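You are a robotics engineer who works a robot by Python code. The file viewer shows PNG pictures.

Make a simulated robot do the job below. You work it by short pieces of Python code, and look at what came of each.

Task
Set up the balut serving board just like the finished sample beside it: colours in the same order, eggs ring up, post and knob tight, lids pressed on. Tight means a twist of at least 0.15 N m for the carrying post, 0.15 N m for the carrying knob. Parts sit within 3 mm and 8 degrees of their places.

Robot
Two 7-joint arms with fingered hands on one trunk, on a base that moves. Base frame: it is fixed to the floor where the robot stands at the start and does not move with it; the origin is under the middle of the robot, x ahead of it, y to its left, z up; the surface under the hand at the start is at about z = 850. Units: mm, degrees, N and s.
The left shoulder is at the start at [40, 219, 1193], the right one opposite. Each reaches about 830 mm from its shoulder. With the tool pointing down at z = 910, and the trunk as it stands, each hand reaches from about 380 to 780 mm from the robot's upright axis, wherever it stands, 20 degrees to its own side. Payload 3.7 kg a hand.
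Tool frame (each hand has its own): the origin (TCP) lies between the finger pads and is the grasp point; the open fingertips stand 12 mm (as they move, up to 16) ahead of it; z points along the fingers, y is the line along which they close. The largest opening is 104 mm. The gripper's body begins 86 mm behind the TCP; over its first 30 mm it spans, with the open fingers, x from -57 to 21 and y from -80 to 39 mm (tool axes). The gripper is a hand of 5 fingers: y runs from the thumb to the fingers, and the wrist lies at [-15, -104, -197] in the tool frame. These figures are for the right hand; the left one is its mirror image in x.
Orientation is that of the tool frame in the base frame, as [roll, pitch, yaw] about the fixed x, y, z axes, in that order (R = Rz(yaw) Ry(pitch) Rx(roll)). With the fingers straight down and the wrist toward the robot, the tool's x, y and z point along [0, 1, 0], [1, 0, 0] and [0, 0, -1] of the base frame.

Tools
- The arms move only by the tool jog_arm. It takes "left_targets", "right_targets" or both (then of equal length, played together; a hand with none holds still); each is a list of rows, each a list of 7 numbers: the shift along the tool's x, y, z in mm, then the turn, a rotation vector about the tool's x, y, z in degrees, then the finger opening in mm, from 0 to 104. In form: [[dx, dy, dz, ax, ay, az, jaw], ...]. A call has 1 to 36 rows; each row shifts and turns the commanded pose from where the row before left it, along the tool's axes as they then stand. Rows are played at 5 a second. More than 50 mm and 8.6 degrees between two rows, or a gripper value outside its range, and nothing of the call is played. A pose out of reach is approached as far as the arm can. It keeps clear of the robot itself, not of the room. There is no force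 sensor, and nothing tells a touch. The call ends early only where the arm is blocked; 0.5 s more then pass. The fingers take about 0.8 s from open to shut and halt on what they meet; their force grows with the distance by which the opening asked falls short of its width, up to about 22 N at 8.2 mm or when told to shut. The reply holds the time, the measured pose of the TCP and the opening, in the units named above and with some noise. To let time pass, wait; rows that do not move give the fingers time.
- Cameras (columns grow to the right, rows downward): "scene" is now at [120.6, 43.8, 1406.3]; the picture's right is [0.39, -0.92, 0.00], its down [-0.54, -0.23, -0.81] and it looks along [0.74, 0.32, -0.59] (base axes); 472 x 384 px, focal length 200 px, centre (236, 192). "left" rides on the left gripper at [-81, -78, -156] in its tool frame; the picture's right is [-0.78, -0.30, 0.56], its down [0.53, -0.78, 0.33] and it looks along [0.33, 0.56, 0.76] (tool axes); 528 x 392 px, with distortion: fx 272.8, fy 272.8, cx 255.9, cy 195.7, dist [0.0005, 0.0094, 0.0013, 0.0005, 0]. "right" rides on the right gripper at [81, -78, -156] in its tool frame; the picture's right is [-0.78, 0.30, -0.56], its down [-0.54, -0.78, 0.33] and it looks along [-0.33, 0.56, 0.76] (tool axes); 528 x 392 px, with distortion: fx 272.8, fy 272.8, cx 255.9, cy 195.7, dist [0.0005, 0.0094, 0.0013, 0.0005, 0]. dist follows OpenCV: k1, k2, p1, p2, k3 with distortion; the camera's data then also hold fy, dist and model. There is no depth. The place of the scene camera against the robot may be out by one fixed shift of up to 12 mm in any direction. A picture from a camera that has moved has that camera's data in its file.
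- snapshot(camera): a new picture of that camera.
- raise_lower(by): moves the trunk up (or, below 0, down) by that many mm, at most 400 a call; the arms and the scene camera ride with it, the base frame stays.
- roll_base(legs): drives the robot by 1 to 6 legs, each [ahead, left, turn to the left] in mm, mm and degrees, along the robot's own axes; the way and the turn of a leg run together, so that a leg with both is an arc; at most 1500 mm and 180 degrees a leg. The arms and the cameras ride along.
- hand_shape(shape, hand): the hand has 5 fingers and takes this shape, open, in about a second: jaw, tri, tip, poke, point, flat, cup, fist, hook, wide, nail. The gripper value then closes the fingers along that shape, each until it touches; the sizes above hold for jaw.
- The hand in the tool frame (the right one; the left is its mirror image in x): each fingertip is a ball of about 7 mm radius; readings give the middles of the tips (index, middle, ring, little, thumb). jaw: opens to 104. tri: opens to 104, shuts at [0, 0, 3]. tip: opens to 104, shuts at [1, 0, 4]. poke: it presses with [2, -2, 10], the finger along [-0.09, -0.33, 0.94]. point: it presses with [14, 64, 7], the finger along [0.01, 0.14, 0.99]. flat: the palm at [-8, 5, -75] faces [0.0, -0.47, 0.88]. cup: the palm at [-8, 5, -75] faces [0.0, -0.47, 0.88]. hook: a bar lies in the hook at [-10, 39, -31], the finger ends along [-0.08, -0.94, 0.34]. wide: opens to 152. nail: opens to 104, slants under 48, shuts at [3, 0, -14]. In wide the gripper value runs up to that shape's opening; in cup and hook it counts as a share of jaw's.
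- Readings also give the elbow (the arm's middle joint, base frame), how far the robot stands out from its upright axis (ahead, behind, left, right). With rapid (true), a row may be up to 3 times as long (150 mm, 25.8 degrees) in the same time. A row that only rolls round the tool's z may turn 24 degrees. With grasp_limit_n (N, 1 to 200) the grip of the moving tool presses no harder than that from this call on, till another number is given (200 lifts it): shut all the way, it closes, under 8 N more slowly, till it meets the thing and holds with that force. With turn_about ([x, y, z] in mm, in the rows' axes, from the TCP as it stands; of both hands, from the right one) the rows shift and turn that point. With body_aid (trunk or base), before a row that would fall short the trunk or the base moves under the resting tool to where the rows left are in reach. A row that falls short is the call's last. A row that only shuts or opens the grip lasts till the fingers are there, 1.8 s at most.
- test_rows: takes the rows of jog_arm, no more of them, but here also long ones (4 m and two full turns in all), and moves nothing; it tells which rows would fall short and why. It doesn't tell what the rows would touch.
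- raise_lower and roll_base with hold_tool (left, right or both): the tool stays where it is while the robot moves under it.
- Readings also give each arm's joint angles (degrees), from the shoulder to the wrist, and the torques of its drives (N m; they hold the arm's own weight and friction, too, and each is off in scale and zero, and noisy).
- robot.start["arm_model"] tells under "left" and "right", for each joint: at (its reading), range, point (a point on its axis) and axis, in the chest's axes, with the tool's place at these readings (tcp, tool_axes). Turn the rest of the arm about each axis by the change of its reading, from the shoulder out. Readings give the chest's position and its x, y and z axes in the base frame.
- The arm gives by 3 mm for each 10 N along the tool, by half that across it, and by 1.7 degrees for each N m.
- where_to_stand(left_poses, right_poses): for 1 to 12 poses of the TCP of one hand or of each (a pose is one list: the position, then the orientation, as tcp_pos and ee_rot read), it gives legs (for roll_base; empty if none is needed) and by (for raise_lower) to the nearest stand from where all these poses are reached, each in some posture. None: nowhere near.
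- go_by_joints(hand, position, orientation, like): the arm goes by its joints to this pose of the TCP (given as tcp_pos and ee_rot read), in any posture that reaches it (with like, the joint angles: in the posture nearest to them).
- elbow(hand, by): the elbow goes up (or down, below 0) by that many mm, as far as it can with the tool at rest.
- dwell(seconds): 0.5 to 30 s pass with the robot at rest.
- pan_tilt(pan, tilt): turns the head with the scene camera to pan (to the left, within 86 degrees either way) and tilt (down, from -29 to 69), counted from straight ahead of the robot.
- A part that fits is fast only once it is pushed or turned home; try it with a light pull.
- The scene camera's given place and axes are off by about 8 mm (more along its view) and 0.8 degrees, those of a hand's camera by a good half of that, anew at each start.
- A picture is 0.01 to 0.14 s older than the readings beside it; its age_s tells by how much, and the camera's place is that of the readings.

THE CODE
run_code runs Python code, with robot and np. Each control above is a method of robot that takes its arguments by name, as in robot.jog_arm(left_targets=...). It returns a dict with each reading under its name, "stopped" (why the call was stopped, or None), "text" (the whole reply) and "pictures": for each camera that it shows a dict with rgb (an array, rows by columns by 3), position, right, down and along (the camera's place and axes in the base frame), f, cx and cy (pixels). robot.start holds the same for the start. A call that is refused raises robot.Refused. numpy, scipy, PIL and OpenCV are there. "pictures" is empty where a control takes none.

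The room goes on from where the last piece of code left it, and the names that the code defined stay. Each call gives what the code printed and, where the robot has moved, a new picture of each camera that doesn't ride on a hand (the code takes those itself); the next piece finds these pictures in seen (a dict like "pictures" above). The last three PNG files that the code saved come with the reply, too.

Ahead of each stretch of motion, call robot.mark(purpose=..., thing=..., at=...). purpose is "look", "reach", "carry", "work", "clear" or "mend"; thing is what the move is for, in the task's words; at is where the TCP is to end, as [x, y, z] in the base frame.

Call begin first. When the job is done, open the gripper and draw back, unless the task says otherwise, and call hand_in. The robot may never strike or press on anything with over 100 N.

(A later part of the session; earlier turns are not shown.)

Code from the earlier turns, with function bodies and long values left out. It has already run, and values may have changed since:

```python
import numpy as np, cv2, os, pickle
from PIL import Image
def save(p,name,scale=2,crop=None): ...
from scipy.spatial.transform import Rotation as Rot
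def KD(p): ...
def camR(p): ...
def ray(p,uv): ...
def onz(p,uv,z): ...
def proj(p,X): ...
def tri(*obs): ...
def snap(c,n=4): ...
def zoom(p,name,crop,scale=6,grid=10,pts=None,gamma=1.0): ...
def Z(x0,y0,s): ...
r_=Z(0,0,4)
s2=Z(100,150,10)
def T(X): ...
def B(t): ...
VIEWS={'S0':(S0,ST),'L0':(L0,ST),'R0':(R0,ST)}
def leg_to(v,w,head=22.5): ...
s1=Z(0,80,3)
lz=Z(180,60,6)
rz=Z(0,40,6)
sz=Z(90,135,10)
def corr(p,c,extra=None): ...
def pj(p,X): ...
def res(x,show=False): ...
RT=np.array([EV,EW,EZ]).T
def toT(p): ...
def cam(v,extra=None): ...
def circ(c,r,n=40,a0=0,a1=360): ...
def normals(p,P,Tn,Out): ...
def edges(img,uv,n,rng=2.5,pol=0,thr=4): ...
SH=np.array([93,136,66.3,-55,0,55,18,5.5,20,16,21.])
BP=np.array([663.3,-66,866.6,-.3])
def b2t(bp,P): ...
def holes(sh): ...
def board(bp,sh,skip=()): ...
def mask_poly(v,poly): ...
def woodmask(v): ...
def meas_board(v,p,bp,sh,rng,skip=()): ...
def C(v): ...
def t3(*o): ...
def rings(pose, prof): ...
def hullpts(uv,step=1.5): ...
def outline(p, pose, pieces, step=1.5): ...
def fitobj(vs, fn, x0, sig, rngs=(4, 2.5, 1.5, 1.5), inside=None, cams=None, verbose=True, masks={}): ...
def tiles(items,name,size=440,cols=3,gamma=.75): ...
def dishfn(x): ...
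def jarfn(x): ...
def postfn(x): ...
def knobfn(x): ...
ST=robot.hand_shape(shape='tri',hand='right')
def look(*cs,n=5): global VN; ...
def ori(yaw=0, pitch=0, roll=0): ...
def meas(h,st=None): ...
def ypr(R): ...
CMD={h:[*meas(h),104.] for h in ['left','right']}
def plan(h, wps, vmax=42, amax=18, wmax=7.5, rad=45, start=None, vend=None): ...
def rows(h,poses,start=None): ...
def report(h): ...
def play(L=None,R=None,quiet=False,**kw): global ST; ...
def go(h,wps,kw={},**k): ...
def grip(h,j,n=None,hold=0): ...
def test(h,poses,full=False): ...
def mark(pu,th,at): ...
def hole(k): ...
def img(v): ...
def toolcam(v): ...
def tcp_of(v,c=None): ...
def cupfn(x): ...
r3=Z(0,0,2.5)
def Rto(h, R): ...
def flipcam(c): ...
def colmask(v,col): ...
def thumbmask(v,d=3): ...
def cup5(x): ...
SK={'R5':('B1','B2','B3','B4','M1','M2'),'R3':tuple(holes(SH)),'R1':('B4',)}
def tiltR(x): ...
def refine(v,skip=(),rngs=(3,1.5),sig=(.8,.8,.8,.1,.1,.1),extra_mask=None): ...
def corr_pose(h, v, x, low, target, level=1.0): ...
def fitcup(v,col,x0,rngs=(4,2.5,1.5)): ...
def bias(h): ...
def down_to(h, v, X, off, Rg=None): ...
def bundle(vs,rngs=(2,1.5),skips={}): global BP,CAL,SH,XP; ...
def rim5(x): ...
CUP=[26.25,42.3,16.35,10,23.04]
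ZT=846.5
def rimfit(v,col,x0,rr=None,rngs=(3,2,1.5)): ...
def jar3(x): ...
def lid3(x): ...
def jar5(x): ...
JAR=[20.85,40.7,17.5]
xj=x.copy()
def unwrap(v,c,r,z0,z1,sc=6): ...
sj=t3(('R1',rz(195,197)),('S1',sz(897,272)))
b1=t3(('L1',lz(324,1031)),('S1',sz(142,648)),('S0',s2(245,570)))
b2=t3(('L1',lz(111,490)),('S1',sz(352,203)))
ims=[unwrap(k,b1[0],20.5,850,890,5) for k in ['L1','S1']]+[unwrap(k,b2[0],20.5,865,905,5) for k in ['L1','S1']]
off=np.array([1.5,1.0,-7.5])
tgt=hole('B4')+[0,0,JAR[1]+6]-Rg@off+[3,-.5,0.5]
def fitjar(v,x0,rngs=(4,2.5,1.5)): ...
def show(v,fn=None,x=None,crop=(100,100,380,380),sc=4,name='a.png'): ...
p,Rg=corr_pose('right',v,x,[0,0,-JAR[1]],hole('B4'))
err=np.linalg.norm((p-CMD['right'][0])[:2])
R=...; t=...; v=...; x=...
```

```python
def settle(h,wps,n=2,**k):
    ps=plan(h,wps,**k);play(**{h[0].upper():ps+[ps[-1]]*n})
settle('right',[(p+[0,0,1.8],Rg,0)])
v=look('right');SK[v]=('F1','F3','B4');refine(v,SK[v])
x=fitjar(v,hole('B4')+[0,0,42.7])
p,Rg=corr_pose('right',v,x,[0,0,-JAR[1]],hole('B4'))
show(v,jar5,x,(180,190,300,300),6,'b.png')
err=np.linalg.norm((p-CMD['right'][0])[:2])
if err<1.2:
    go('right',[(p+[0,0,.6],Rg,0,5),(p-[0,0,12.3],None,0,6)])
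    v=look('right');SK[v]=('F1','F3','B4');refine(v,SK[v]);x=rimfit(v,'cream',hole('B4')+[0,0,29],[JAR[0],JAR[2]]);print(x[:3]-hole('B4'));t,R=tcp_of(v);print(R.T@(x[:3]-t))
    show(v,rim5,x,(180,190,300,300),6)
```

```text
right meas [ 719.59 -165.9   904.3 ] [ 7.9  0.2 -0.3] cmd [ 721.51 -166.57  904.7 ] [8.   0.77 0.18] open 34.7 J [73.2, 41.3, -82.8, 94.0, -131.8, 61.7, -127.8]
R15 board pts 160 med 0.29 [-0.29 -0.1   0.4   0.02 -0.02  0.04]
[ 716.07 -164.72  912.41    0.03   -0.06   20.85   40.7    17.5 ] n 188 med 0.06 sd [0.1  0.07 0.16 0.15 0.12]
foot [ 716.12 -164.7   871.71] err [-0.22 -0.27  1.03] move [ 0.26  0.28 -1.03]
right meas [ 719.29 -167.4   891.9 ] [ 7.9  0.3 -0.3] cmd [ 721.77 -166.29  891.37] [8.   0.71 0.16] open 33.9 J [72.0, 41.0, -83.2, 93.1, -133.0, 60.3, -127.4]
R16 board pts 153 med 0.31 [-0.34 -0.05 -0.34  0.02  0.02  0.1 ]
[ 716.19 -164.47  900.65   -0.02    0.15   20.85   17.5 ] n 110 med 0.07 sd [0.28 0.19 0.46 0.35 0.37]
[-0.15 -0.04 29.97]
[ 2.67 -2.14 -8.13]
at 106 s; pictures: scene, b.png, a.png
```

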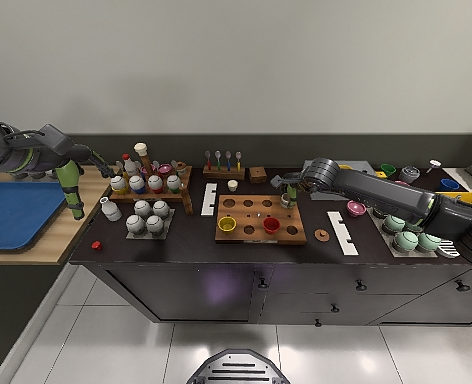

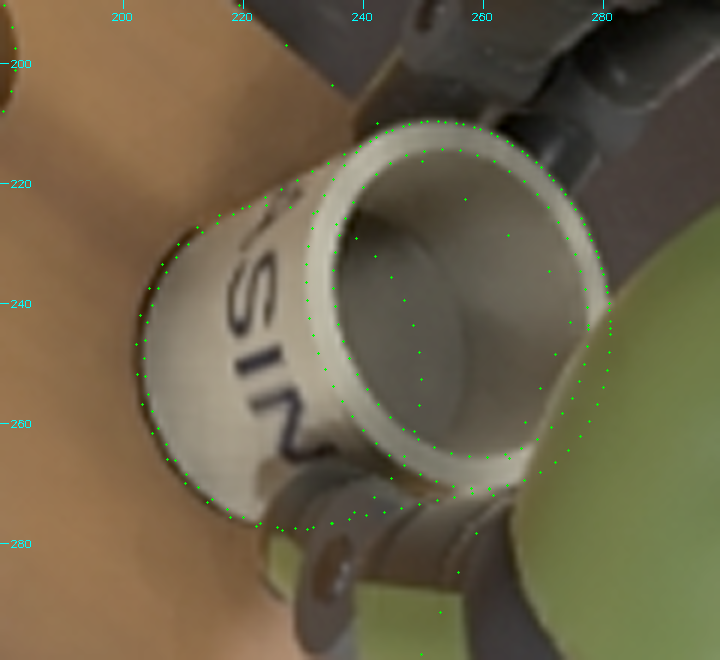

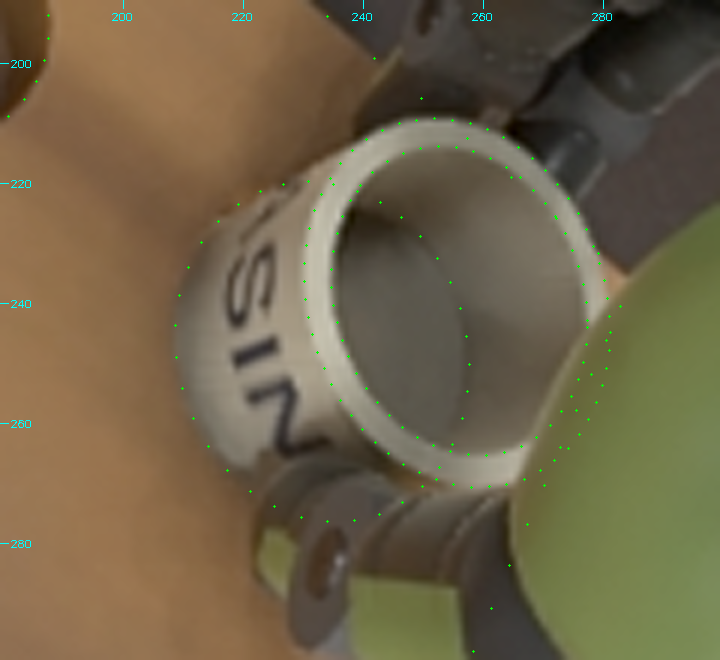

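```python
r12=Z(0,0,2.5)
print('lid corner',onz(C('R12'),r12(402,191),ZT),onz(C('R12'),r12(680,383),ZT),onz(C('R0'),r_(664,622),ZT),onz(C('R0'),r_(1010,720),ZT))
print('lid top',t3(('R12',r12(441,99)),('R0',r_(703,567))),'back right top',t3(('R12',r12(882,229)),('R0',r_(1127,462))))
print('tab',t3(('R12',r12(893,330)),('R0',r_(1154,585)),('S1',s1(1143,284))))
print('green',t3(('R12',r12(938,337)),('R0',r_(1207,556)),('S1',s1(1164,265))))
print('fan',t3(('R12',r12(1014,414)),('S1',s1(1236,272))),'thermo',t3(('R12',r12(1106,443)),('S0',Z(330,150,9)(737,288))))
xp=fitobj(['R0','R1','R12'],rim5,[693.4,-393.3,880,0,0,28.3,25],[5,5,4,0,0,2,1],rngs=(1.5,1.2),inside=lambda v:colmask(v,'pink'))
tiles([(k,*rim5(xp)) for k in ['R0','R12']],'a.png',size=600,cols=2)
```

```text
lid corner [ 756.92 -270.14  846.5 ] [ 754.94 -431.71  846.5 ] [ 756.46 -270.73  846.5 ] [ 754.2  -466.41  846.5 ]
lid top (array([ 755.03, -270.21,  901.81]), [0.6, 0.6]) back right top (array([ 920.89, -519.83,  900.76]), [0.6, 0.6])
tab (array([ 835.75, -533.57,  901.04]), [0.9, 0.9, 1.6])
green (array([ 885.19, -592.45,  889.9 ]), [0.1, 0.2, 0.3])
fan (array([ 864.11, -669.92,  895.4 ]), [0.5, 0.5]) thermo (array([ 902.21, -779.59,  905.12]), [0.2, 0.2])
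[ 693.96 -393.71  879.51    0.      0.     27.99   24.56] n 271 med 0.11 sd [0.14 0.11 0.17 0.06 0.06]
at 106 s; pictures: a.png
```

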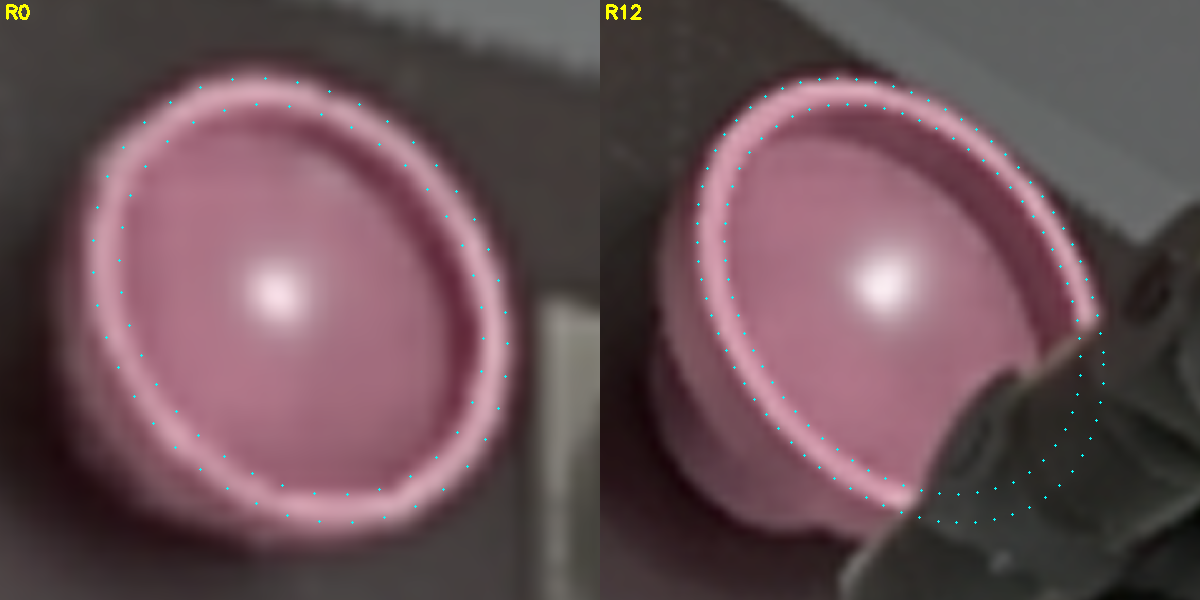

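```python
def onx(p,uv,x):
    o,d=ray(p,uv);return o+d*(x-o[0])/d[0]
tc=toolcam('R3');z4=Z(130,130,5);z13=Z(100,100,4)
for n,uv in [('74 DIP',r3(654,433)),('74 PIP',r3(700,398)),('70 DIP',r3(653,435)),('70 PIP',r3(699,399)),('64 DIP',r3(650,441)),('64 PIP',r3(698,401)),('39 DIP',z4(621,293)),('39 PIP',z4(718,191)),('34 DIP',z13(608,371)),('34 PIP',z13(690,283))]:
    print(n,onx(tc,uv,15),onx(tc,uv,17))
for n,uv in [('74 thumb IP',r3(570,772)),('39 thumb IP',z4(522,787))]: print(n,onx(tc,uv,8))
zoom(VIEWS['R12'][0],'a.png',(200,130,360,340),6,grid=20,gamma=.6,pts=pj(tc,np.array(VIEWS['R12'][1]['right_fingertips'])))
```

```text
74 DIP [15.   52.34 -2.59] [17.   48.27 -7.24]
74 PIP [ 15.    54.2  -24.91] [ 17.    50.08 -28.89]
70 DIP [15.   51.57 -2.42] [17.   47.53 -7.08]
70 PIP [ 15.    54.03 -24.51] [ 17.    49.91 -28.5 ]
64 DIP [15.   49.27 -1.92] [17.   45.3  -6.59]
64 PIP [ 15.    53.31 -24.33] [ 17.    49.22 -28.33]
39 DIP [15.   37.66  0.02] [17.   34.04 -4.71]
39 PIP [ 15.    47.94 -19.92] [ 17.    44.01 -24.05]
34 DIP [15.   34.01  1.08] [17.   30.5  -3.69]
34 PIP [ 15.    45.54 -19.62] [ 17.    41.68 -23.76]
74 thumb IP [  8.   -50.73 -11.06]
39 thumb IP [  8.   -38.23  -9.78]
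at 106 s; pictures: a.png
```

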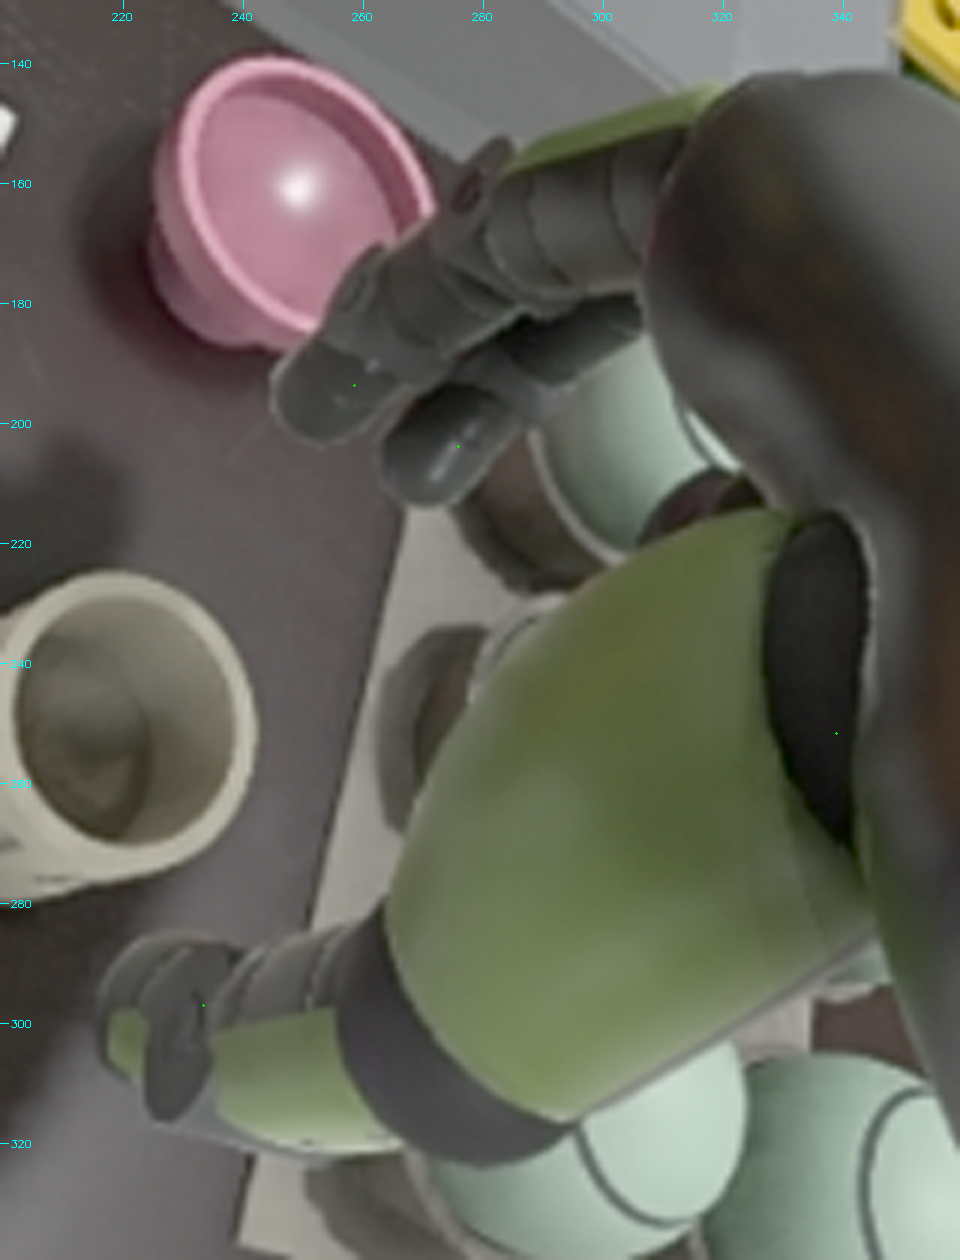

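```python
mark('clear','salt jar',CMD['right'][0]+[0,0,50])
grip('right',58)
mark('reach','pink dish',[694,-393.7,878])
p=CMD['right'][0];bs=np.array([2.8,-.3,0])
settle('right',[(p+[0,0,55],None,62),(np.array([694,-393.7,932])+bs-ori(-25)@[2,2,0],ori(-25,.2,.1),66)],1)
v=look('right');refine(v,('F1','F3','B4'));print(ST['time_s'])
xp=fitobj(['R0','R12',v],rim5,xp,[5,5,4,0,0,2,1],rngs=(2,1.5,1.2),inside=lambda v:colmask(v,'pink'))
x=rimfit(v,'pink',xp,list(xp[5:7]));t,R=tcp_of(v);print(t,ypr(R),R.T@(x[:3]-t))
show(v,rim5,x,(0,0,528,392),2.5)
```

```text
right meas [ 719.09 -167.1   891.5 ] [ 7.9  0.3 -0.3] cmd [ 721.77 -166.29  891.37] [8.   0.71 0.16] open 58.4 J [71.9, 41.0, -83.3, 93.1, -133.0, 60.3, -127.4]
tips [[9.2, 36.3, 3.9], [-9.2, 36.6, 4.2], [-25.3, -7.2, -58.1], [-37.2, -7.9, -63.1], [0.3, -37.4, 3.0]]
right meas [ 689.39 -395.85  934.1 ] [-25.1   0.1  -0.6] cmd [ 694.14 -394.97  932.  ] [-25.    0.2   0.1] open 66.0 J [72.9, 64.2, -78.4, 95.9, -130.9, 68.1, -116.7]
code9:61: RuntimeWarning: invalid value encountered in cast
  wm=woodmask(v);q=np.round(E+n*pol[:,None]*2.5).astype(int);H,W=wm.shape
numpy/_core/fromnumeric.py:3860: RuntimeWarning: Mean of empty slice.
  return _methods._mean(a, axis=axis, dtype=dtype,
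numpy/_core/_methods.py:144: RuntimeWarning: invalid value encountered in scalar divide
  ret = ret.dtype.type(ret / rcount)
R17 board pts 0 med nan [0. 0. 0. 0. 0. 0.]
118.4
[ 695.14 -395.29  877.99    0.      0.     28.45   25.42] n 336 med 0.35 sd [0.08 0.1  0.15 0.05 0.06]
[ 695.19 -395.22  875.72   -6.6    -3.37   28.45   25.42] n 194 med 0.19 sd [0.1  0.22 0.47 0.47 0.47]
[ 690.95 -397.14  933.81] [-24.96   0.2   -0.52] [ 4.06  2.83 58.06]
Traceback (most recent call last):
  File "code35", line 10, in <module>
    show(v,rim5,x,(0,0,528,392),2.5)
    ~~~~^^^^^^^^^^^^^^^^^^^^^^^^^^^^
  File "code30", line 16, in show
    zoom(VIEWS[v][0],name,crop,sc,grid=20,gamma=.7,pts=np.vstack(pts))
    ~~~~^^^^^^^^^^^^^^^^^^^^^^^^^^^^^^^^^^^^^^^^^^^^^^^^^^^^^^^^^^^^^^
  File "code2", line 40, in zoom
    cv2.circle(im,(int(round((u-x0+.5)*scale)),int(round((v-y0+.5)*scale))),1,(0,255,0),-1)
    ~~~~~~~~~~^^^^^^^^^^^^^^^^^^^^^^^^^^^^^^^^^^^^^^^^^^^^^^^^^^^^^^^^^^^^^^^^^^^^^^^^^^^^^
cv2.error: OpenCV(4.12.0) :-1: error: (-5:Bad argument) in function 'circle'
> Overload resolution failed:
>  - Can't parse 'center'. Sequence item with index 0 has a wrong type
>  - Can't parse 'center'. Sequence item with index 0 has a wrong type
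at 118 s; pictures: scene
```

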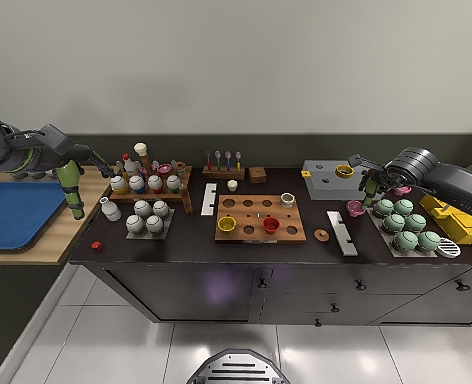

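```python
import warnings;warnings.filterwarnings('ignore')
def show(v,fn=None,x=None,crop=(100,100,380,380),sc=4,name='a.png',bd=True):
    P=board(BP,SH)[0];c=C(v);P=P[(P-c['position'])@c['along']>60]
    pts=[pj(c,P)] if bd else []
    if fn: pts+=[a for a,_ in outline(c,*fn(x),3)]
    pts=np.vstack(pts) if pts else np.zeros((0,2));pts=pts[(abs(pts)<2000).all(1)]
    zoom(VIEWS[v][0],name,crop,sc,grid=20,gamma=.7,pts=pts)
def rim1(x): return x[:5],[([(x[5],0),(x[5],-.01)],True)]
def rimfit(v,col,x0,rr=None,rngs=(3,2,1.5),tilt=6):
    rr=rr if rr is not None else [CUP[0],CUP[4]];vv=[v] if isinstance(v,str) else v
    return fitobj(vv,rim5,[*x0[:3],0,0,*rr],[8,8,8,tilt,tilt,0,0],rngs=rngs,inside=lambda v:colmask(v,col),masks={k:thumbmask(k) for k in vv})
x=rimfit(v,'pink',[694,-393.7,879.5],[28,24.6],tilt=0,rngs=(2,1.2,1))
show(v,rim5,x,(150,180,300,330),7,'b.png');show(v,None,None,(0,0,528,392),2.5)
```

```text
[ 695.6  -395.82  878.42    0.      0.     28.     24.6 ] n 177 med 0.11 sd [0.07 0.11 0.22]
at 118 s; pictures: b.png, a.png
```

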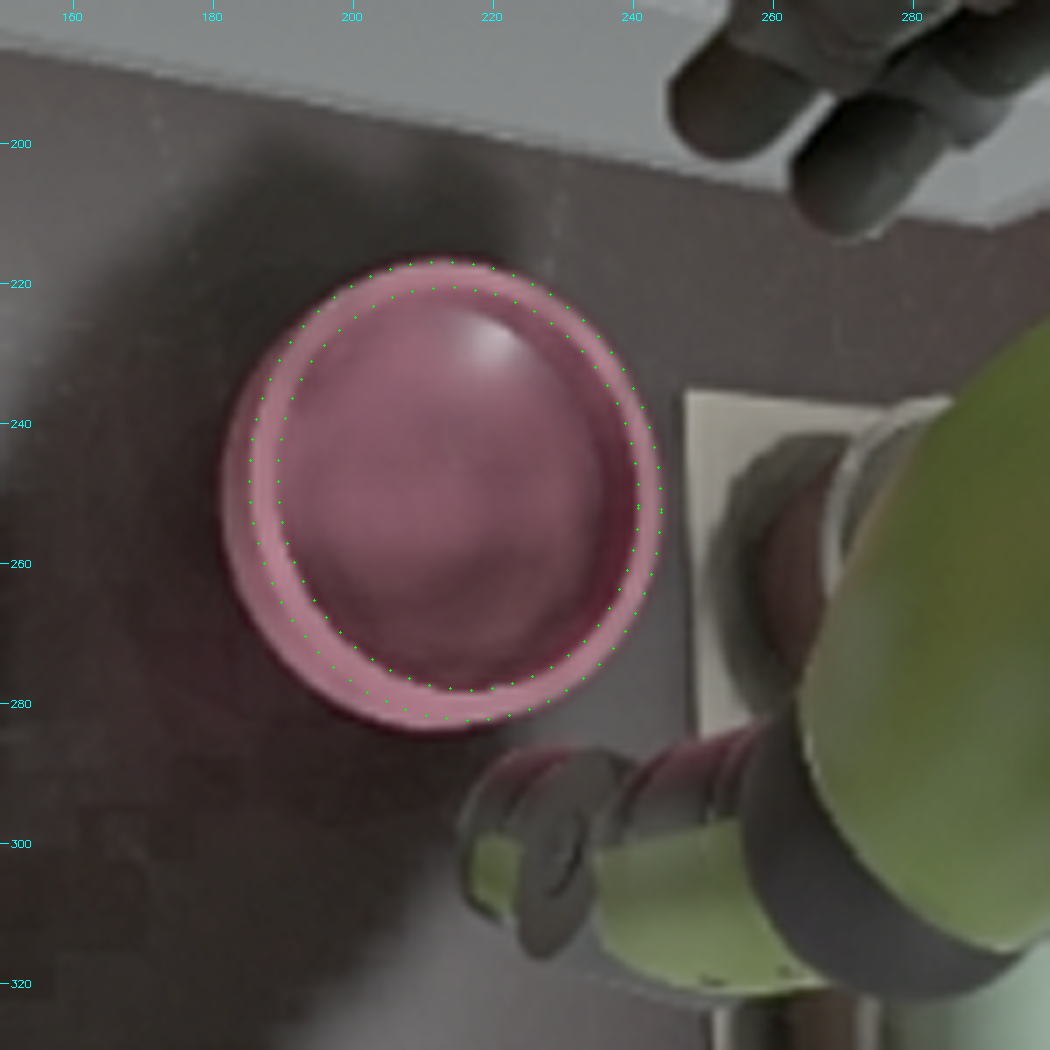

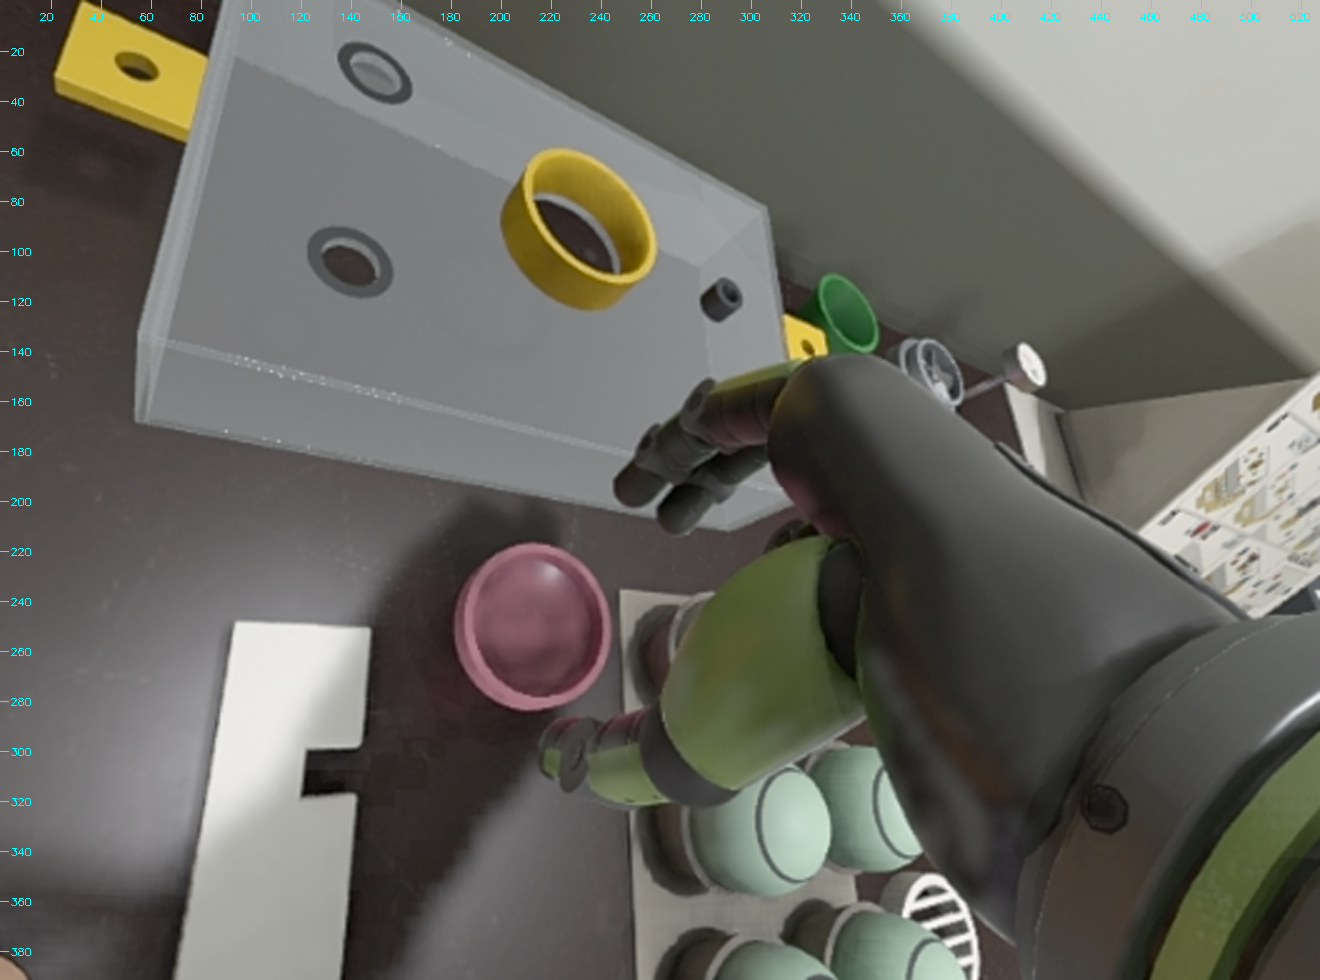

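```python
def dish5(x):
    ro,ri,hb,rf,H=x[5:10]
    return x[:5],[([(ro,0),(ro,-hb)],True),([(ri,0),(ri,-.01)],True),([(rf,-H),(rf,-H+12)],False)]
xd=fitobj([v],dish5,[*x[:3],0,0,28,24.6,9,16.35,33],[3,3,0.01,0,0,1,1,3,0,0],rngs=(1.5,1.2,1),inside=lambda v:colmask(v,'pink'))
xd2=fitobj(['R12'],dish5,[694,-393.7,879.5,0,0,*xd[5:]],[3,3,3,0,0,0,0,0,1,3],rngs=(2.5,1.5,1),inside=lambda v:colmask(v,'pink'))
tiles([(v,*dish5(xd)),('R12',*dish5(xd2))],'b.png',size=500,cols=2)
DISH=[*xd[5:8],16.35,32.5]
p=down_to('right',v,xd[:3],[2.0,1.5,-1.5])
go('right',[(p+[0,0,28],None,66),(p,None,66,15)])
grip('right',0,8)
off=np.array([2,0,-2]);Rg=ori(12,.4,.3)
tgt=hole('B2')+[0,0,DISH[4]+6]-Rg@off+[3.5,0,0]
mark('carry','pink dish',tgt-[0,0,18])
settle('right',[(p+[-2,0,78],None,0),(tgt+[0,0,48],Rg,0),(tgt,None,0,25)])
v=look('right');SK[v]=('F1','F3','B4','B2');refine(v,SK[v]);t,R=tcp_of(v)
def fitdish(v,x0,rngs=(4,2.5,1.5,1.2)): return fitobj([v],dish5,[*x0[:3],0,0]+DISH,[8,8,8,5,5,0,0,0,0,0],rngs=rngs,inside=lambda v:colmask(v,'pink'),masks={v:thumbmask(v)})
x=fitdish(v,t+R@off);print(R.T@(x[:3]-t))
p,Rg=corr_pose('right',v,x,[0,0,-DISH[4]],hole('B2'))
show(v,dish5,x)
```

```text
[ 695.44 -395.81  878.42    0.      0.     27.99   24.86    8.79   16.35   33.  ] n 187 med 0.07 sd [0.04 0.05 0.01 0.04 0.05]
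[ 695.05 -394.26  878.21    0.      0.     27.99   24.86    8.79   16.26   33.52] n 131 med 0.10 sd [0.4  0.16 0.45 0.56 1.12]
right meas [ 691.87 -394.82  874.7 ] [-25.1   0.1  -0.6] cmd [ 696.43 -394.83  875.12] [-25.    0.2   0.1] open 66.0 J [66.8, 61.9, -80.5, 92.1, -136.2, 61.3, -112.8]
right meas [ 691.7  -394.97  874.7 ] [-25.1   0.1  -0.6] cmd [ 696.43 -394.83  875.12] [-25.    0.2   0.1] open 46.1 J [66.7, 61.9, -80.5, 92.1, -136.2, 61.3, -112.8]
tips [[8.5, 29.2, 3.8], [-8.8, 26.8, 4.4], [-25.6, -7.4, -55.5], [-36.2, -8.6, -62.2], [0.3, -34.3, 2.9]]
right meas [719.2  -34.88 903.1 ] [11.6  0.1 -0.1] cmd [721.19 -34.52 907.17] [12.   0.4  0.3] open 38.0 J [75.3, 22.7, -85.6, 86.6, -134.8, 66.3, -120.9]
R18 board pts 134 med 0.24 [ 0.32  1.03  0.35  0.05 -0.02  0.02]
[714.15 -31.58 912.17   4.92   2.98  27.99  24.86   8.79  16.35  32.5 ] n 85 med 0.20 sd [0.52 0.22 0.8  0.44 0.59]
[ 3.87 -4.14 -8.66]
foot [712.46 -28.8  879.84] err [-4.8   3.78  9.15] move [ 3.55 -1.72 -8.44]
at 137 s; pictures: scene, b.png, a.png
```

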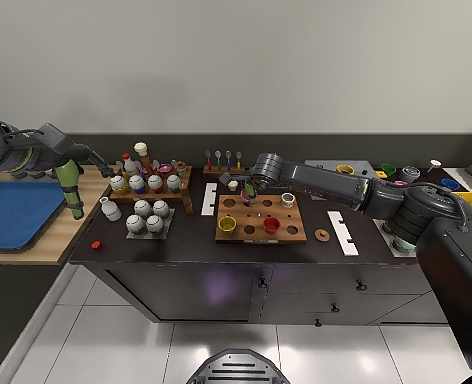

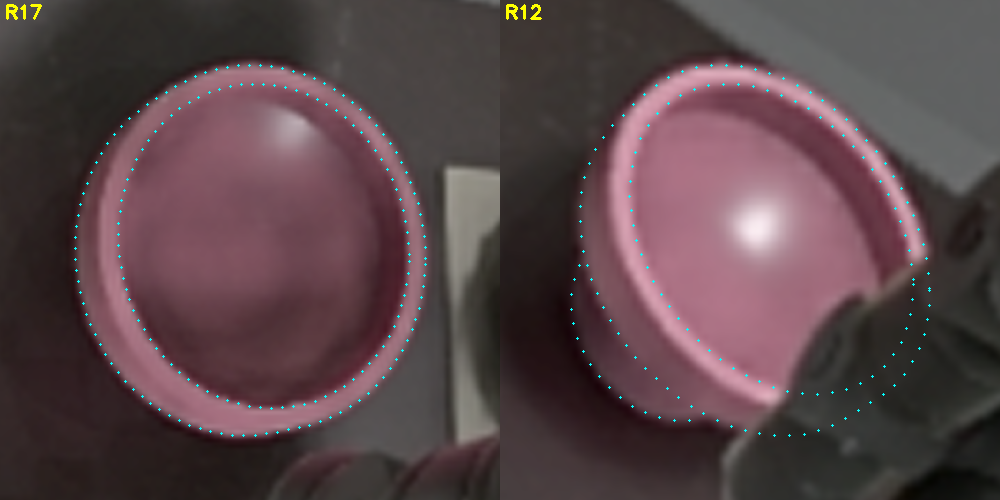

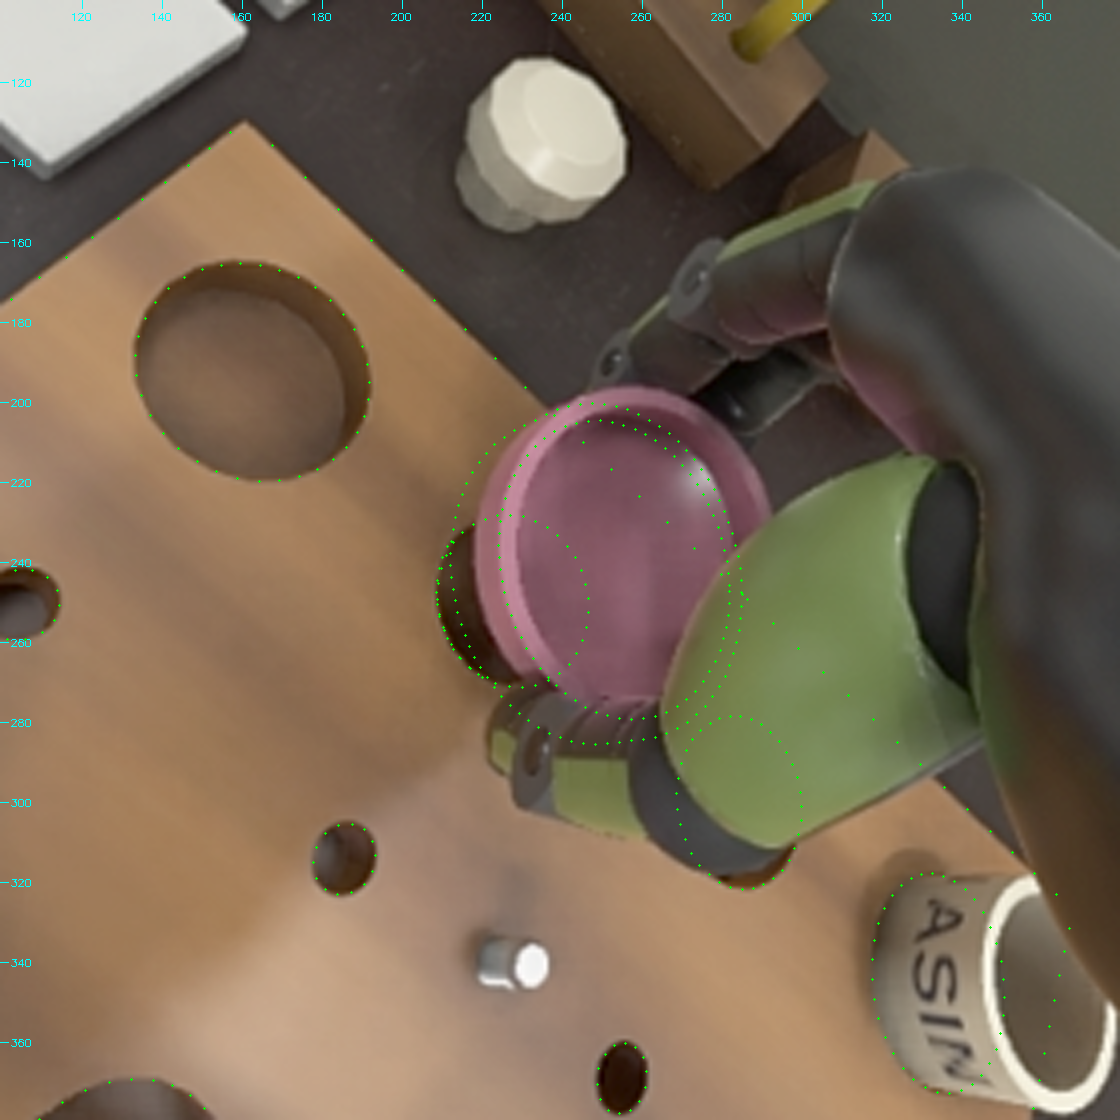

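```python
def contour_init(v,col,fn,x0,sig,crop=(190,180,320,310)):
    m=colmask(v,col).astype(np.uint8);mm=np.zeros_like(m);mm[crop[1]:crop[3],crop[0]:crop[2]]=1;return m*mm
best=[]
for tx in (-15,-5,5):
  for ty in (-15,-5,5):
    xx=fitobj([v],dish5,[*(t+R@[2,1,-9]),tx,ty]+DISH,[8,8,8,10,10,0,0,0,0,0],rngs=(5,3,2,1.2),inside=lambda v:colmask(v,'pink'),masks={v:thumbmask(v)})
    best.append(xx)
zoom(VIEWS[v][0],'b.png',(195,180,305,300),9,grid=10,gamma=.7)
```

```text
[718.38 -33.7  914.02   2.88  -8.11  27.99  24.86   8.79  16.35  32.5 ] n 136 med 0.07 sd [0.21 0.1  0.35 0.33 0.35]
[718.38 -33.7  914.04   2.87  -8.09  27.99  24.86   8.79  16.35  32.5 ] n 137 med 0.07 sd [0.21 0.1  0.35 0.32 0.35]
[718.44 -33.72 913.94   2.88  -8.16  27.99  24.86   8.79  16.35  32.5 ] n 135 med 0.07 sd [0.24 0.1  0.38 0.33 0.37]
[718.47 -33.73 913.89   2.9   -8.21  27.99  24.86   8.79  16.35  32.5 ] n 135 med 0.07 sd [0.23 0.1  0.38 0.33 0.37]
[718.4  -33.7  914.     2.89  -8.12  27.99  24.86   8.79  16.35  32.5 ] n 135 med 0.07 sd [0.22 0.1  0.35 0.32 0.35]
[721.19 -34.37 908.79   7.74  -8.58  27.99  24.86   8.79  16.35  32.5 ] n 124 med 0.18 sd [0.24 0.11 0.39 0.38 0.35]
[718.47 -33.73 913.89   2.92  -8.22  27.99  24.86   8.79  16.35  32.5 ] n 135 med 0.07 sd [0.23 0.1  0.38 0.33 0.37]
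[718.4  -33.71 913.99   2.89  -8.13  27.99  24.86   8.79  16.35  32.5 ] n 135 med 0.07 sd [0.22 0.1  0.35 0.33 0.35]
[724.14 -35.33 902.52  11.03  -6.4   27.99  24.86   8.79  16.35  32.5 ] n 111 med 0.19 sd [0.23 0.15 0.4  0.35 0.3 ]
at 137 s; pictures: b.png
```

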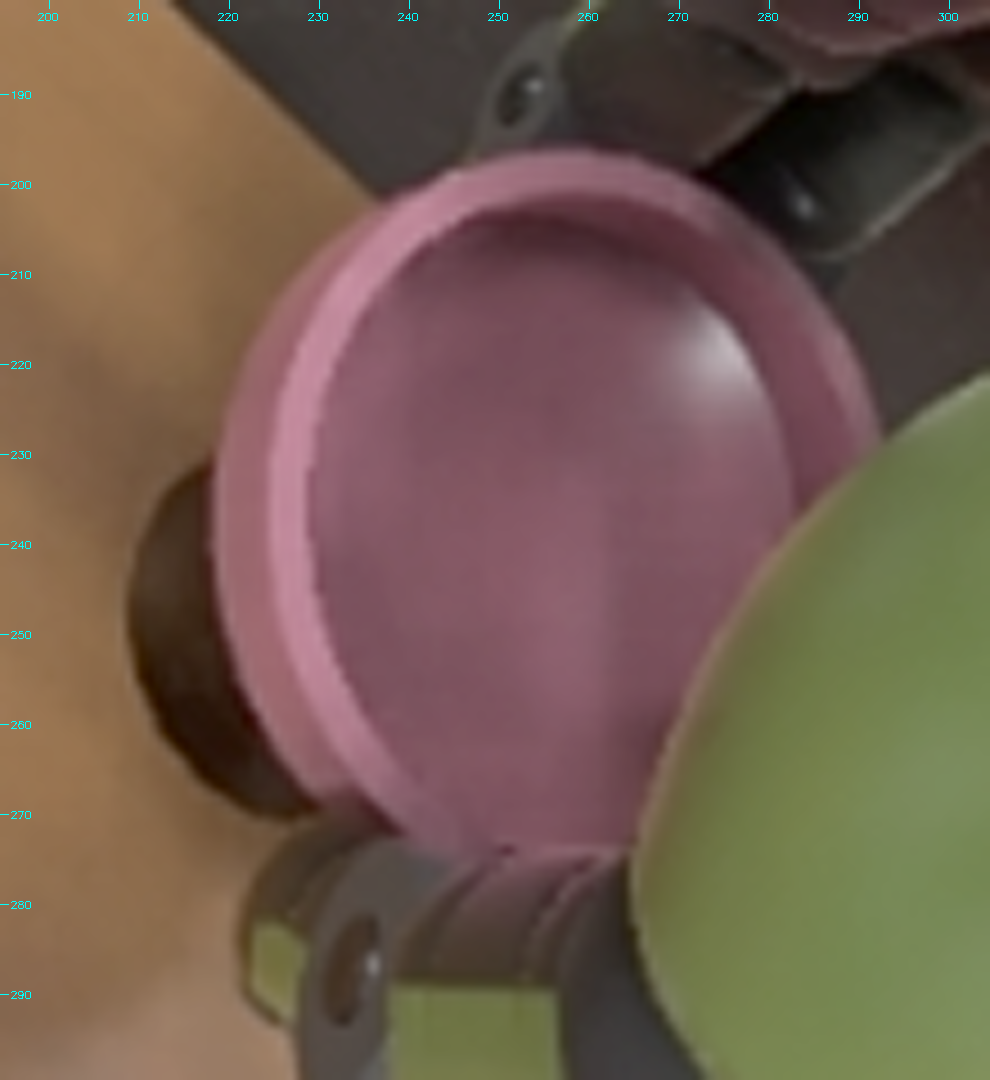

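```python
x=best[4]
p,Rg=corr_pose('right',v,x,[0,0,-DISH[4]],hole('B2')+[0,0,2.5]);print(ypr(Rg))
settle('right',[(p,Rg,0)])
v=look('right');SK[v]=('F1','F3','B4','B2');refine(v,SK[v]);t,R=tcp_of(v)
x=fitdish(v,hole('B2')+[0,0,35],(3,2,1.2));print(R.T@(x[:3]-t))
p,Rg=corr_pose('right',v,x,[0,0,-DISH[4]],hole('B2'))
tips=np.array(ST['right_fingertips'])@R.T+t;print(tips[[0,1,4]]-hole('B2'))
show(v,dish5,x,(180,170,320,310),7)
```

```text
foot [722.99 -32.07 881.87] err [5.72 0.51 8.69] move [-2.62  0.6  -8.24]
[11.92 -8.15 -0.85]
right meas [716.61 -35.11 894.6 ] [11.41 -8.5  -1.31] cmd [718.57 -33.92 898.93] [11.92 -8.15 -0.85] open 38.0 J [76.6, 18.7, -85.5, 78.3, -125.5, 69.8, -128.0]
R19 board pts 130 med 0.31 [ 0.39 -0.04 -0.27  0.04  0.01  0.08]
[718.06 -33.44 904.38   0.84   0.81  27.99  24.86   8.79  16.35  32.5 ] n 147 med 0.08 sd [0.2  0.13 0.43 0.27 0.36]
[  0.51  -0.17 -10.62]
foot [717.61 -32.96 871.88] err [ 0.34 -0.39  1.2 ] move [-0.65  0.71 -1.19]
[[ 20.6   11.27  15.38]
 [ 22.04  -6.78  17.28]
 [-29.71  -8.4   24.74]]
at 139 s; pictures: scene, a.png
```

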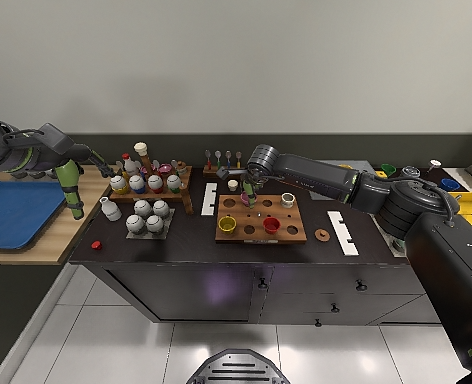

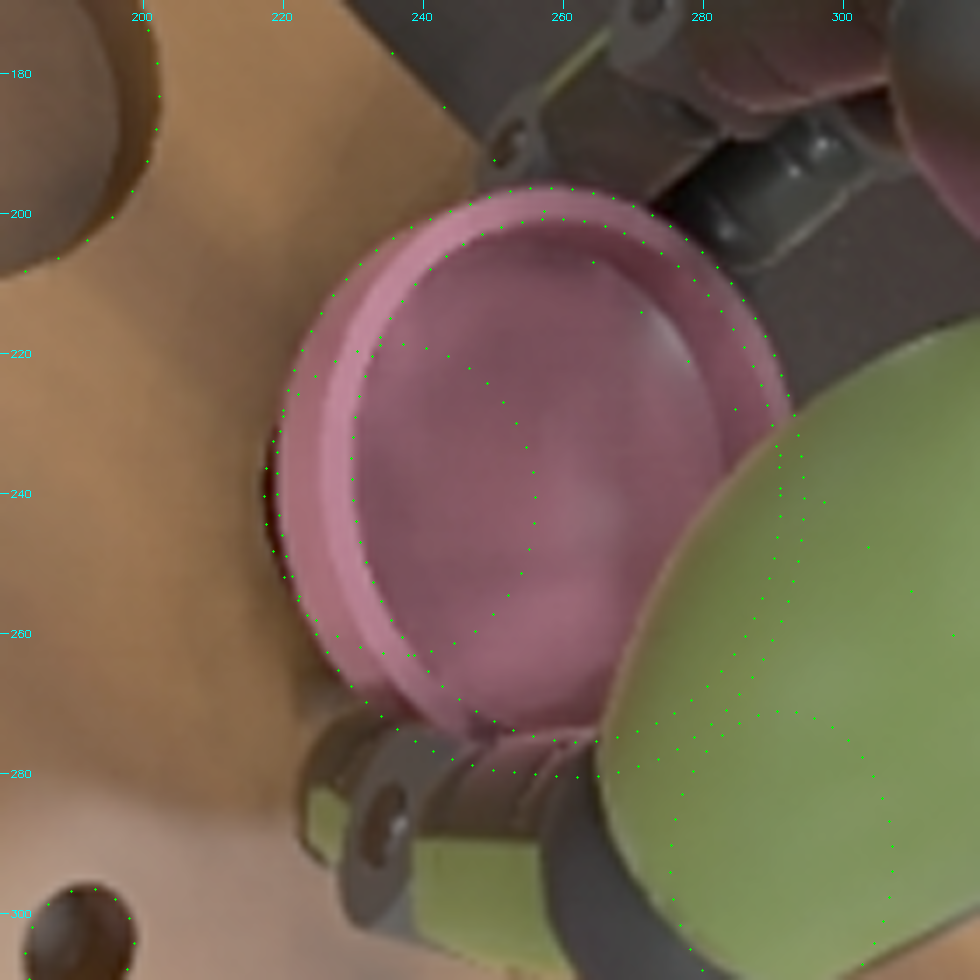

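```python
go('right',[(p+[0,0,.5],Rg,0,5),(p-[0,0,6.0],None,0,5)])
v=look('right');SK[v]=('F1','F3','B4','B2');refine(v,SK[v]);t,R=tcp_of(v)
x=fitdish(v,hole('B2')+[0,0,26.5],(3,2,1.2));print(R.T@(x[:3]-t),x[:3]-hole('B2'))
show(v,dish5,x,(180,170,320,310),5)
```

```text
right meas [716.03 -34.43 890.7 ] [11.31 -7.59 -2.22] cmd [717.92 -33.22 891.74] [11.79 -7.53 -1.84] open 38.1 J [76.4, 18.4, -86.2, 78.6, -127.2, 69.6, -127.0]
R20 board pts 130 med 0.27 [-0.7   1.12  0.59  0.06  0.06  0.06]
[719.66 -33.75 893.21  -2.    -3.61  27.99  24.86   8.79  16.35  32.5 ] n 77 med 0.28 sd [0.27 0.22 0.58 0.79 0.77]
[-0.4   2.11 -3.02] [ 2.4  -1.17 22.53]
at 141 s; pictures: scene, a.png
```

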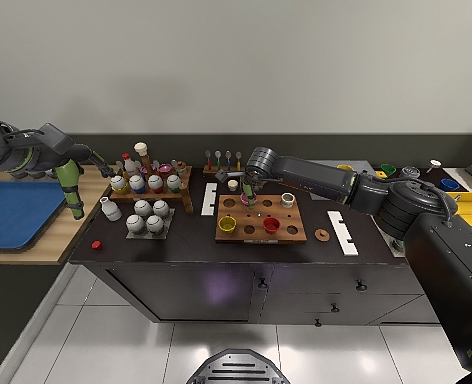

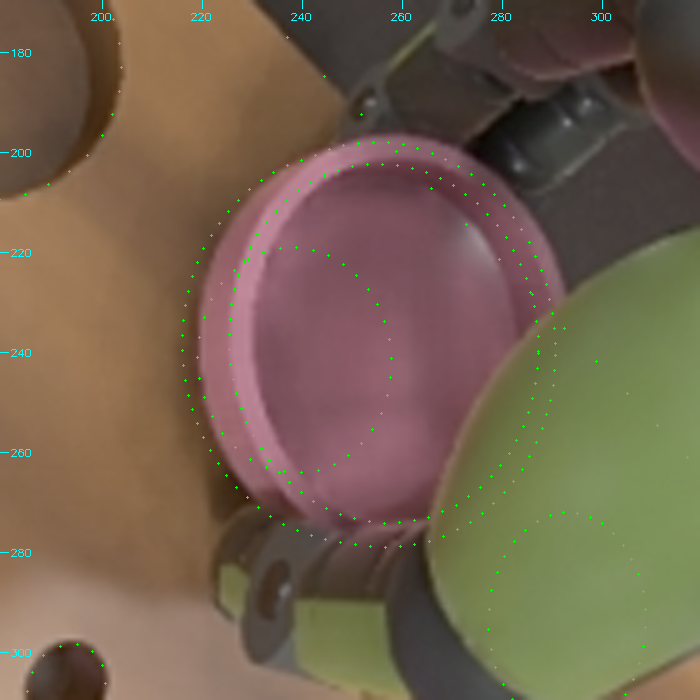

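```python
def multifit(v,fn,starts,sig,col,rngs=(4,2.5,1.5,1.2),useT=True):
    out=[];vv=[v] if isinstance(v,str) else v
    for s0 in starts:
        try: xx=fitobj(vv,fn,s0,sig,rngs=rngs,inside=(lambda v:colmask(v,col)) if col else None,masks={k:thumbmask(k) for k in vv} if useT else {},verbose=False)
        except Exception as e: continue
        sc=0
        for k in vv:
            for q,n in outline(C(k),*fn(xx)):
                if len(q): E,ok=edges(img(k),q,n,1.2);sc+=(ok&(np.linalg.norm(E-q,axis=1)<.3)).sum()
        out.append((sc,xx))
    out.sort(key=lambda a:-a[0])
    for sc,xx in out[:3]: print(sc,xx)
    return out[0][1]
def fitdish(v,x0): return multifit(v,dish5,[[*x0[:3],a,b]+DISH for a,b in [(0,0),(6,0),(-6,0),(0,6),(0,-8),(6,-8),(6,6)]],[8,8,8,8,8,0,0,0,0,0],'pink')
x=fitdish(v,t+R@[.5,-.2,-11]);print(R.T@(x[:3]-t),x[:3]-hole('B2'),x[:3]+tiltR(x)@[0,0,-DISH[4]]-hole('B2'),ST['right_joint torques'])
show(v,dish5,x,(180,170,320,310),7)
```

```text
185 [717.85 -32.98 901.37   0.74  -0.18  27.99  24.86   8.79  16.35  32.5 ]
185 [717.86 -32.98 901.36   0.75  -0.19  27.99  24.86   8.79  16.35  32.5 ]
185 [717.85 -32.97 901.38   0.72  -0.17  27.99  24.86   8.79  16.35  32.5 ]
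[  0.42  -0.6  -10.92] [ 0.59 -0.4  30.69] [ 0.69  0.02 -1.81] [17.12, -0.31, 5.78, 0.9, 0.04, -0.13, -0.02]
at 141 s; pictures: a.png
```

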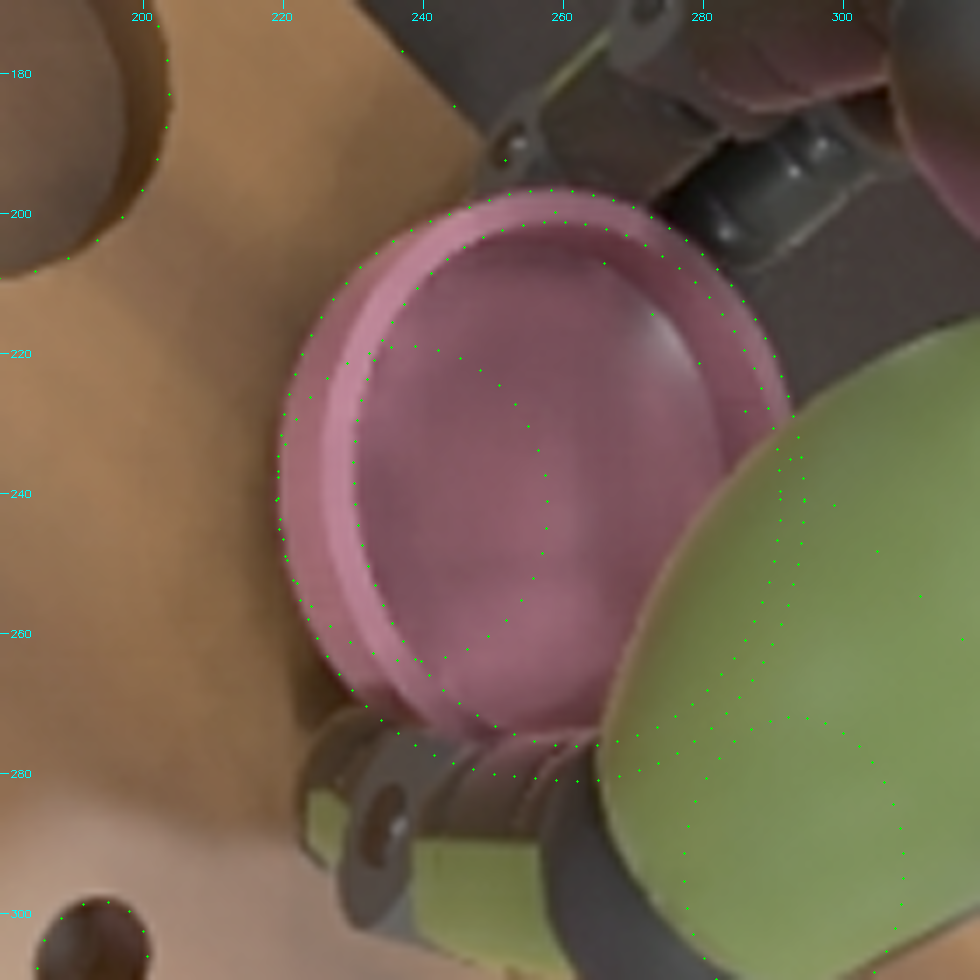

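```python
for k in ['R13','R14','R15','R16','R17','R18','R19','R20']:
    st=VIEWS[k][1];print(k,st['time_s'],st['trunk travel left (down, up)'],st['chest position'],st['right_joint torques'],meas('right',st)[0],tcp_of(k)[0],st['left_tcp_pos'][2])
AM=robot.start['arm_model']
def fk(h,q,full=False):
    m=AM[h];Rm=np.eye(3);tm=np.zeros(3);ax=[];pt=[]
    for i in range(7):
        a=np.array(m['axis'][i]);a=a/np.linalg.norm(a);p=np.array(m['point'][i]);ax.append(Rm@a);pt.append(Rm@p+tm)
        Ri=Rot.from_rotvec(a*np.radians(q[i]-m['at'][i])).as_matrix();tm=Rm@(p-Ri@p)+tm;Rm=Rm@Ri
    U,_,Vt=np.linalg.svd(np.array(m['tool_axes']).T)
    P=Rm@np.array(m['tcp'])+tm;R=Rm@U@Vt
    return (P,R,np.array(ax),np.array(pt)) if full else (P,R)
def chest(st=None):
    st=st or ST;return T(st['chest position']),RT.T@np.array(st['chest axes']).T
def jac(h,st=None):
    st=st or ST;P,R,ax,pt=fk(h,st[h+'_joint angles'],True);c,Rc=chest(st)
    return np.vstack([Rc@np.cross(ax,P-pt).T/1000,Rc@ax.T])
print(jac('right'))
```

```text
R13 101.9 [-430.0, 42.0] [130.1, 54.4, 1192.9] [18.58, 0.71, 8.28, 1.05, -0.23, -0.41, 0.05] [ 715.14 -170.88  910.2 ] [ 715.19 -168.77  910.35] 1103.1
R14 103.2 [-430.0, 42.0] [130.1, 54.6, 1192.9] [17.96, 2.86, 8.23, 0.91, -0.32, -0.52, 0.08] [ 720.59 -164.26  906.9 ] [ 719.3  -163.72  906.66] 1103.1
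R15 104.1 [-430.0, 42.0] [130.1, 54.5, 1192.9] [19.13, 1.57, 8.09, 0.58, -0.37, -0.36, -0.02] [ 719.59 -165.9   904.3 ] [ 718.29 -166.49  905.01] 1103.1
R16 105.8 [-430.0, 42.0] [130.1, 54.5, 1192.9] [17.9, 3.1, 7.41, 0.85, -0.3, -0.32, 0.03] [ 719.29 -167.4   891.9 ] [ 718.72 -166.86  892.55] 1103.1
R17 118.4 [-430.0, 42.0] [130.8, 54.4, 1193.1] [14.43, 3.81, 8.17, -0.55, -0.35, -0.34, -0.04] [ 689.39 -395.85  934.1 ] [ 690.95 -397.14  933.81] 1103.9
R18 137.2 [-430.0, 42.0] [130.0, 55.8, 1191.8] [19.96, 0.64, 8.02, 1.41, -0.35, -0.4, 0.11] [719.2  -34.88 903.1 ] [718.98 -34.55 903.52] 1103.0
R19 139.1 [-430.0, 42.0] [130.8, 55.7, 1192.0] [21.35, -0.66, 8.19, 1.33, -0.23, -0.24, 0.01] [716.61 -35.11 894.6 ] [716.83 -34.42 893.86] 1103.0
R20 140.5 [-430.0, 42.0] [128.7, 56.4, 1193.6] [17.12, -0.31, 5.78, 0.9, 0.04, -0.13, -0.02] [716.03 -34.43 890.7 ] [717.16 -33.95 890.49] 1103.2
[[ 0.3   0.18  0.14 -0.24 -0.18 -0.08  0.01]
 [-0.   -0.59  0.16  0.28  0.1  -0.2   0.04]
 [ 0.54 -0.04  0.34  0.07 -0.05 -0.05  0.01]
 [-0.   -0.23  0.92  0.21  0.5  -0.8   0.49]
 [-1.    0.   -0.32 -0.06  0.86  0.44  0.07]
 [-0.   -0.97 -0.22  0.97 -0.05 -0.42 -0.87]]
at 141 s; pictures: none, as the robot has not moved
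```

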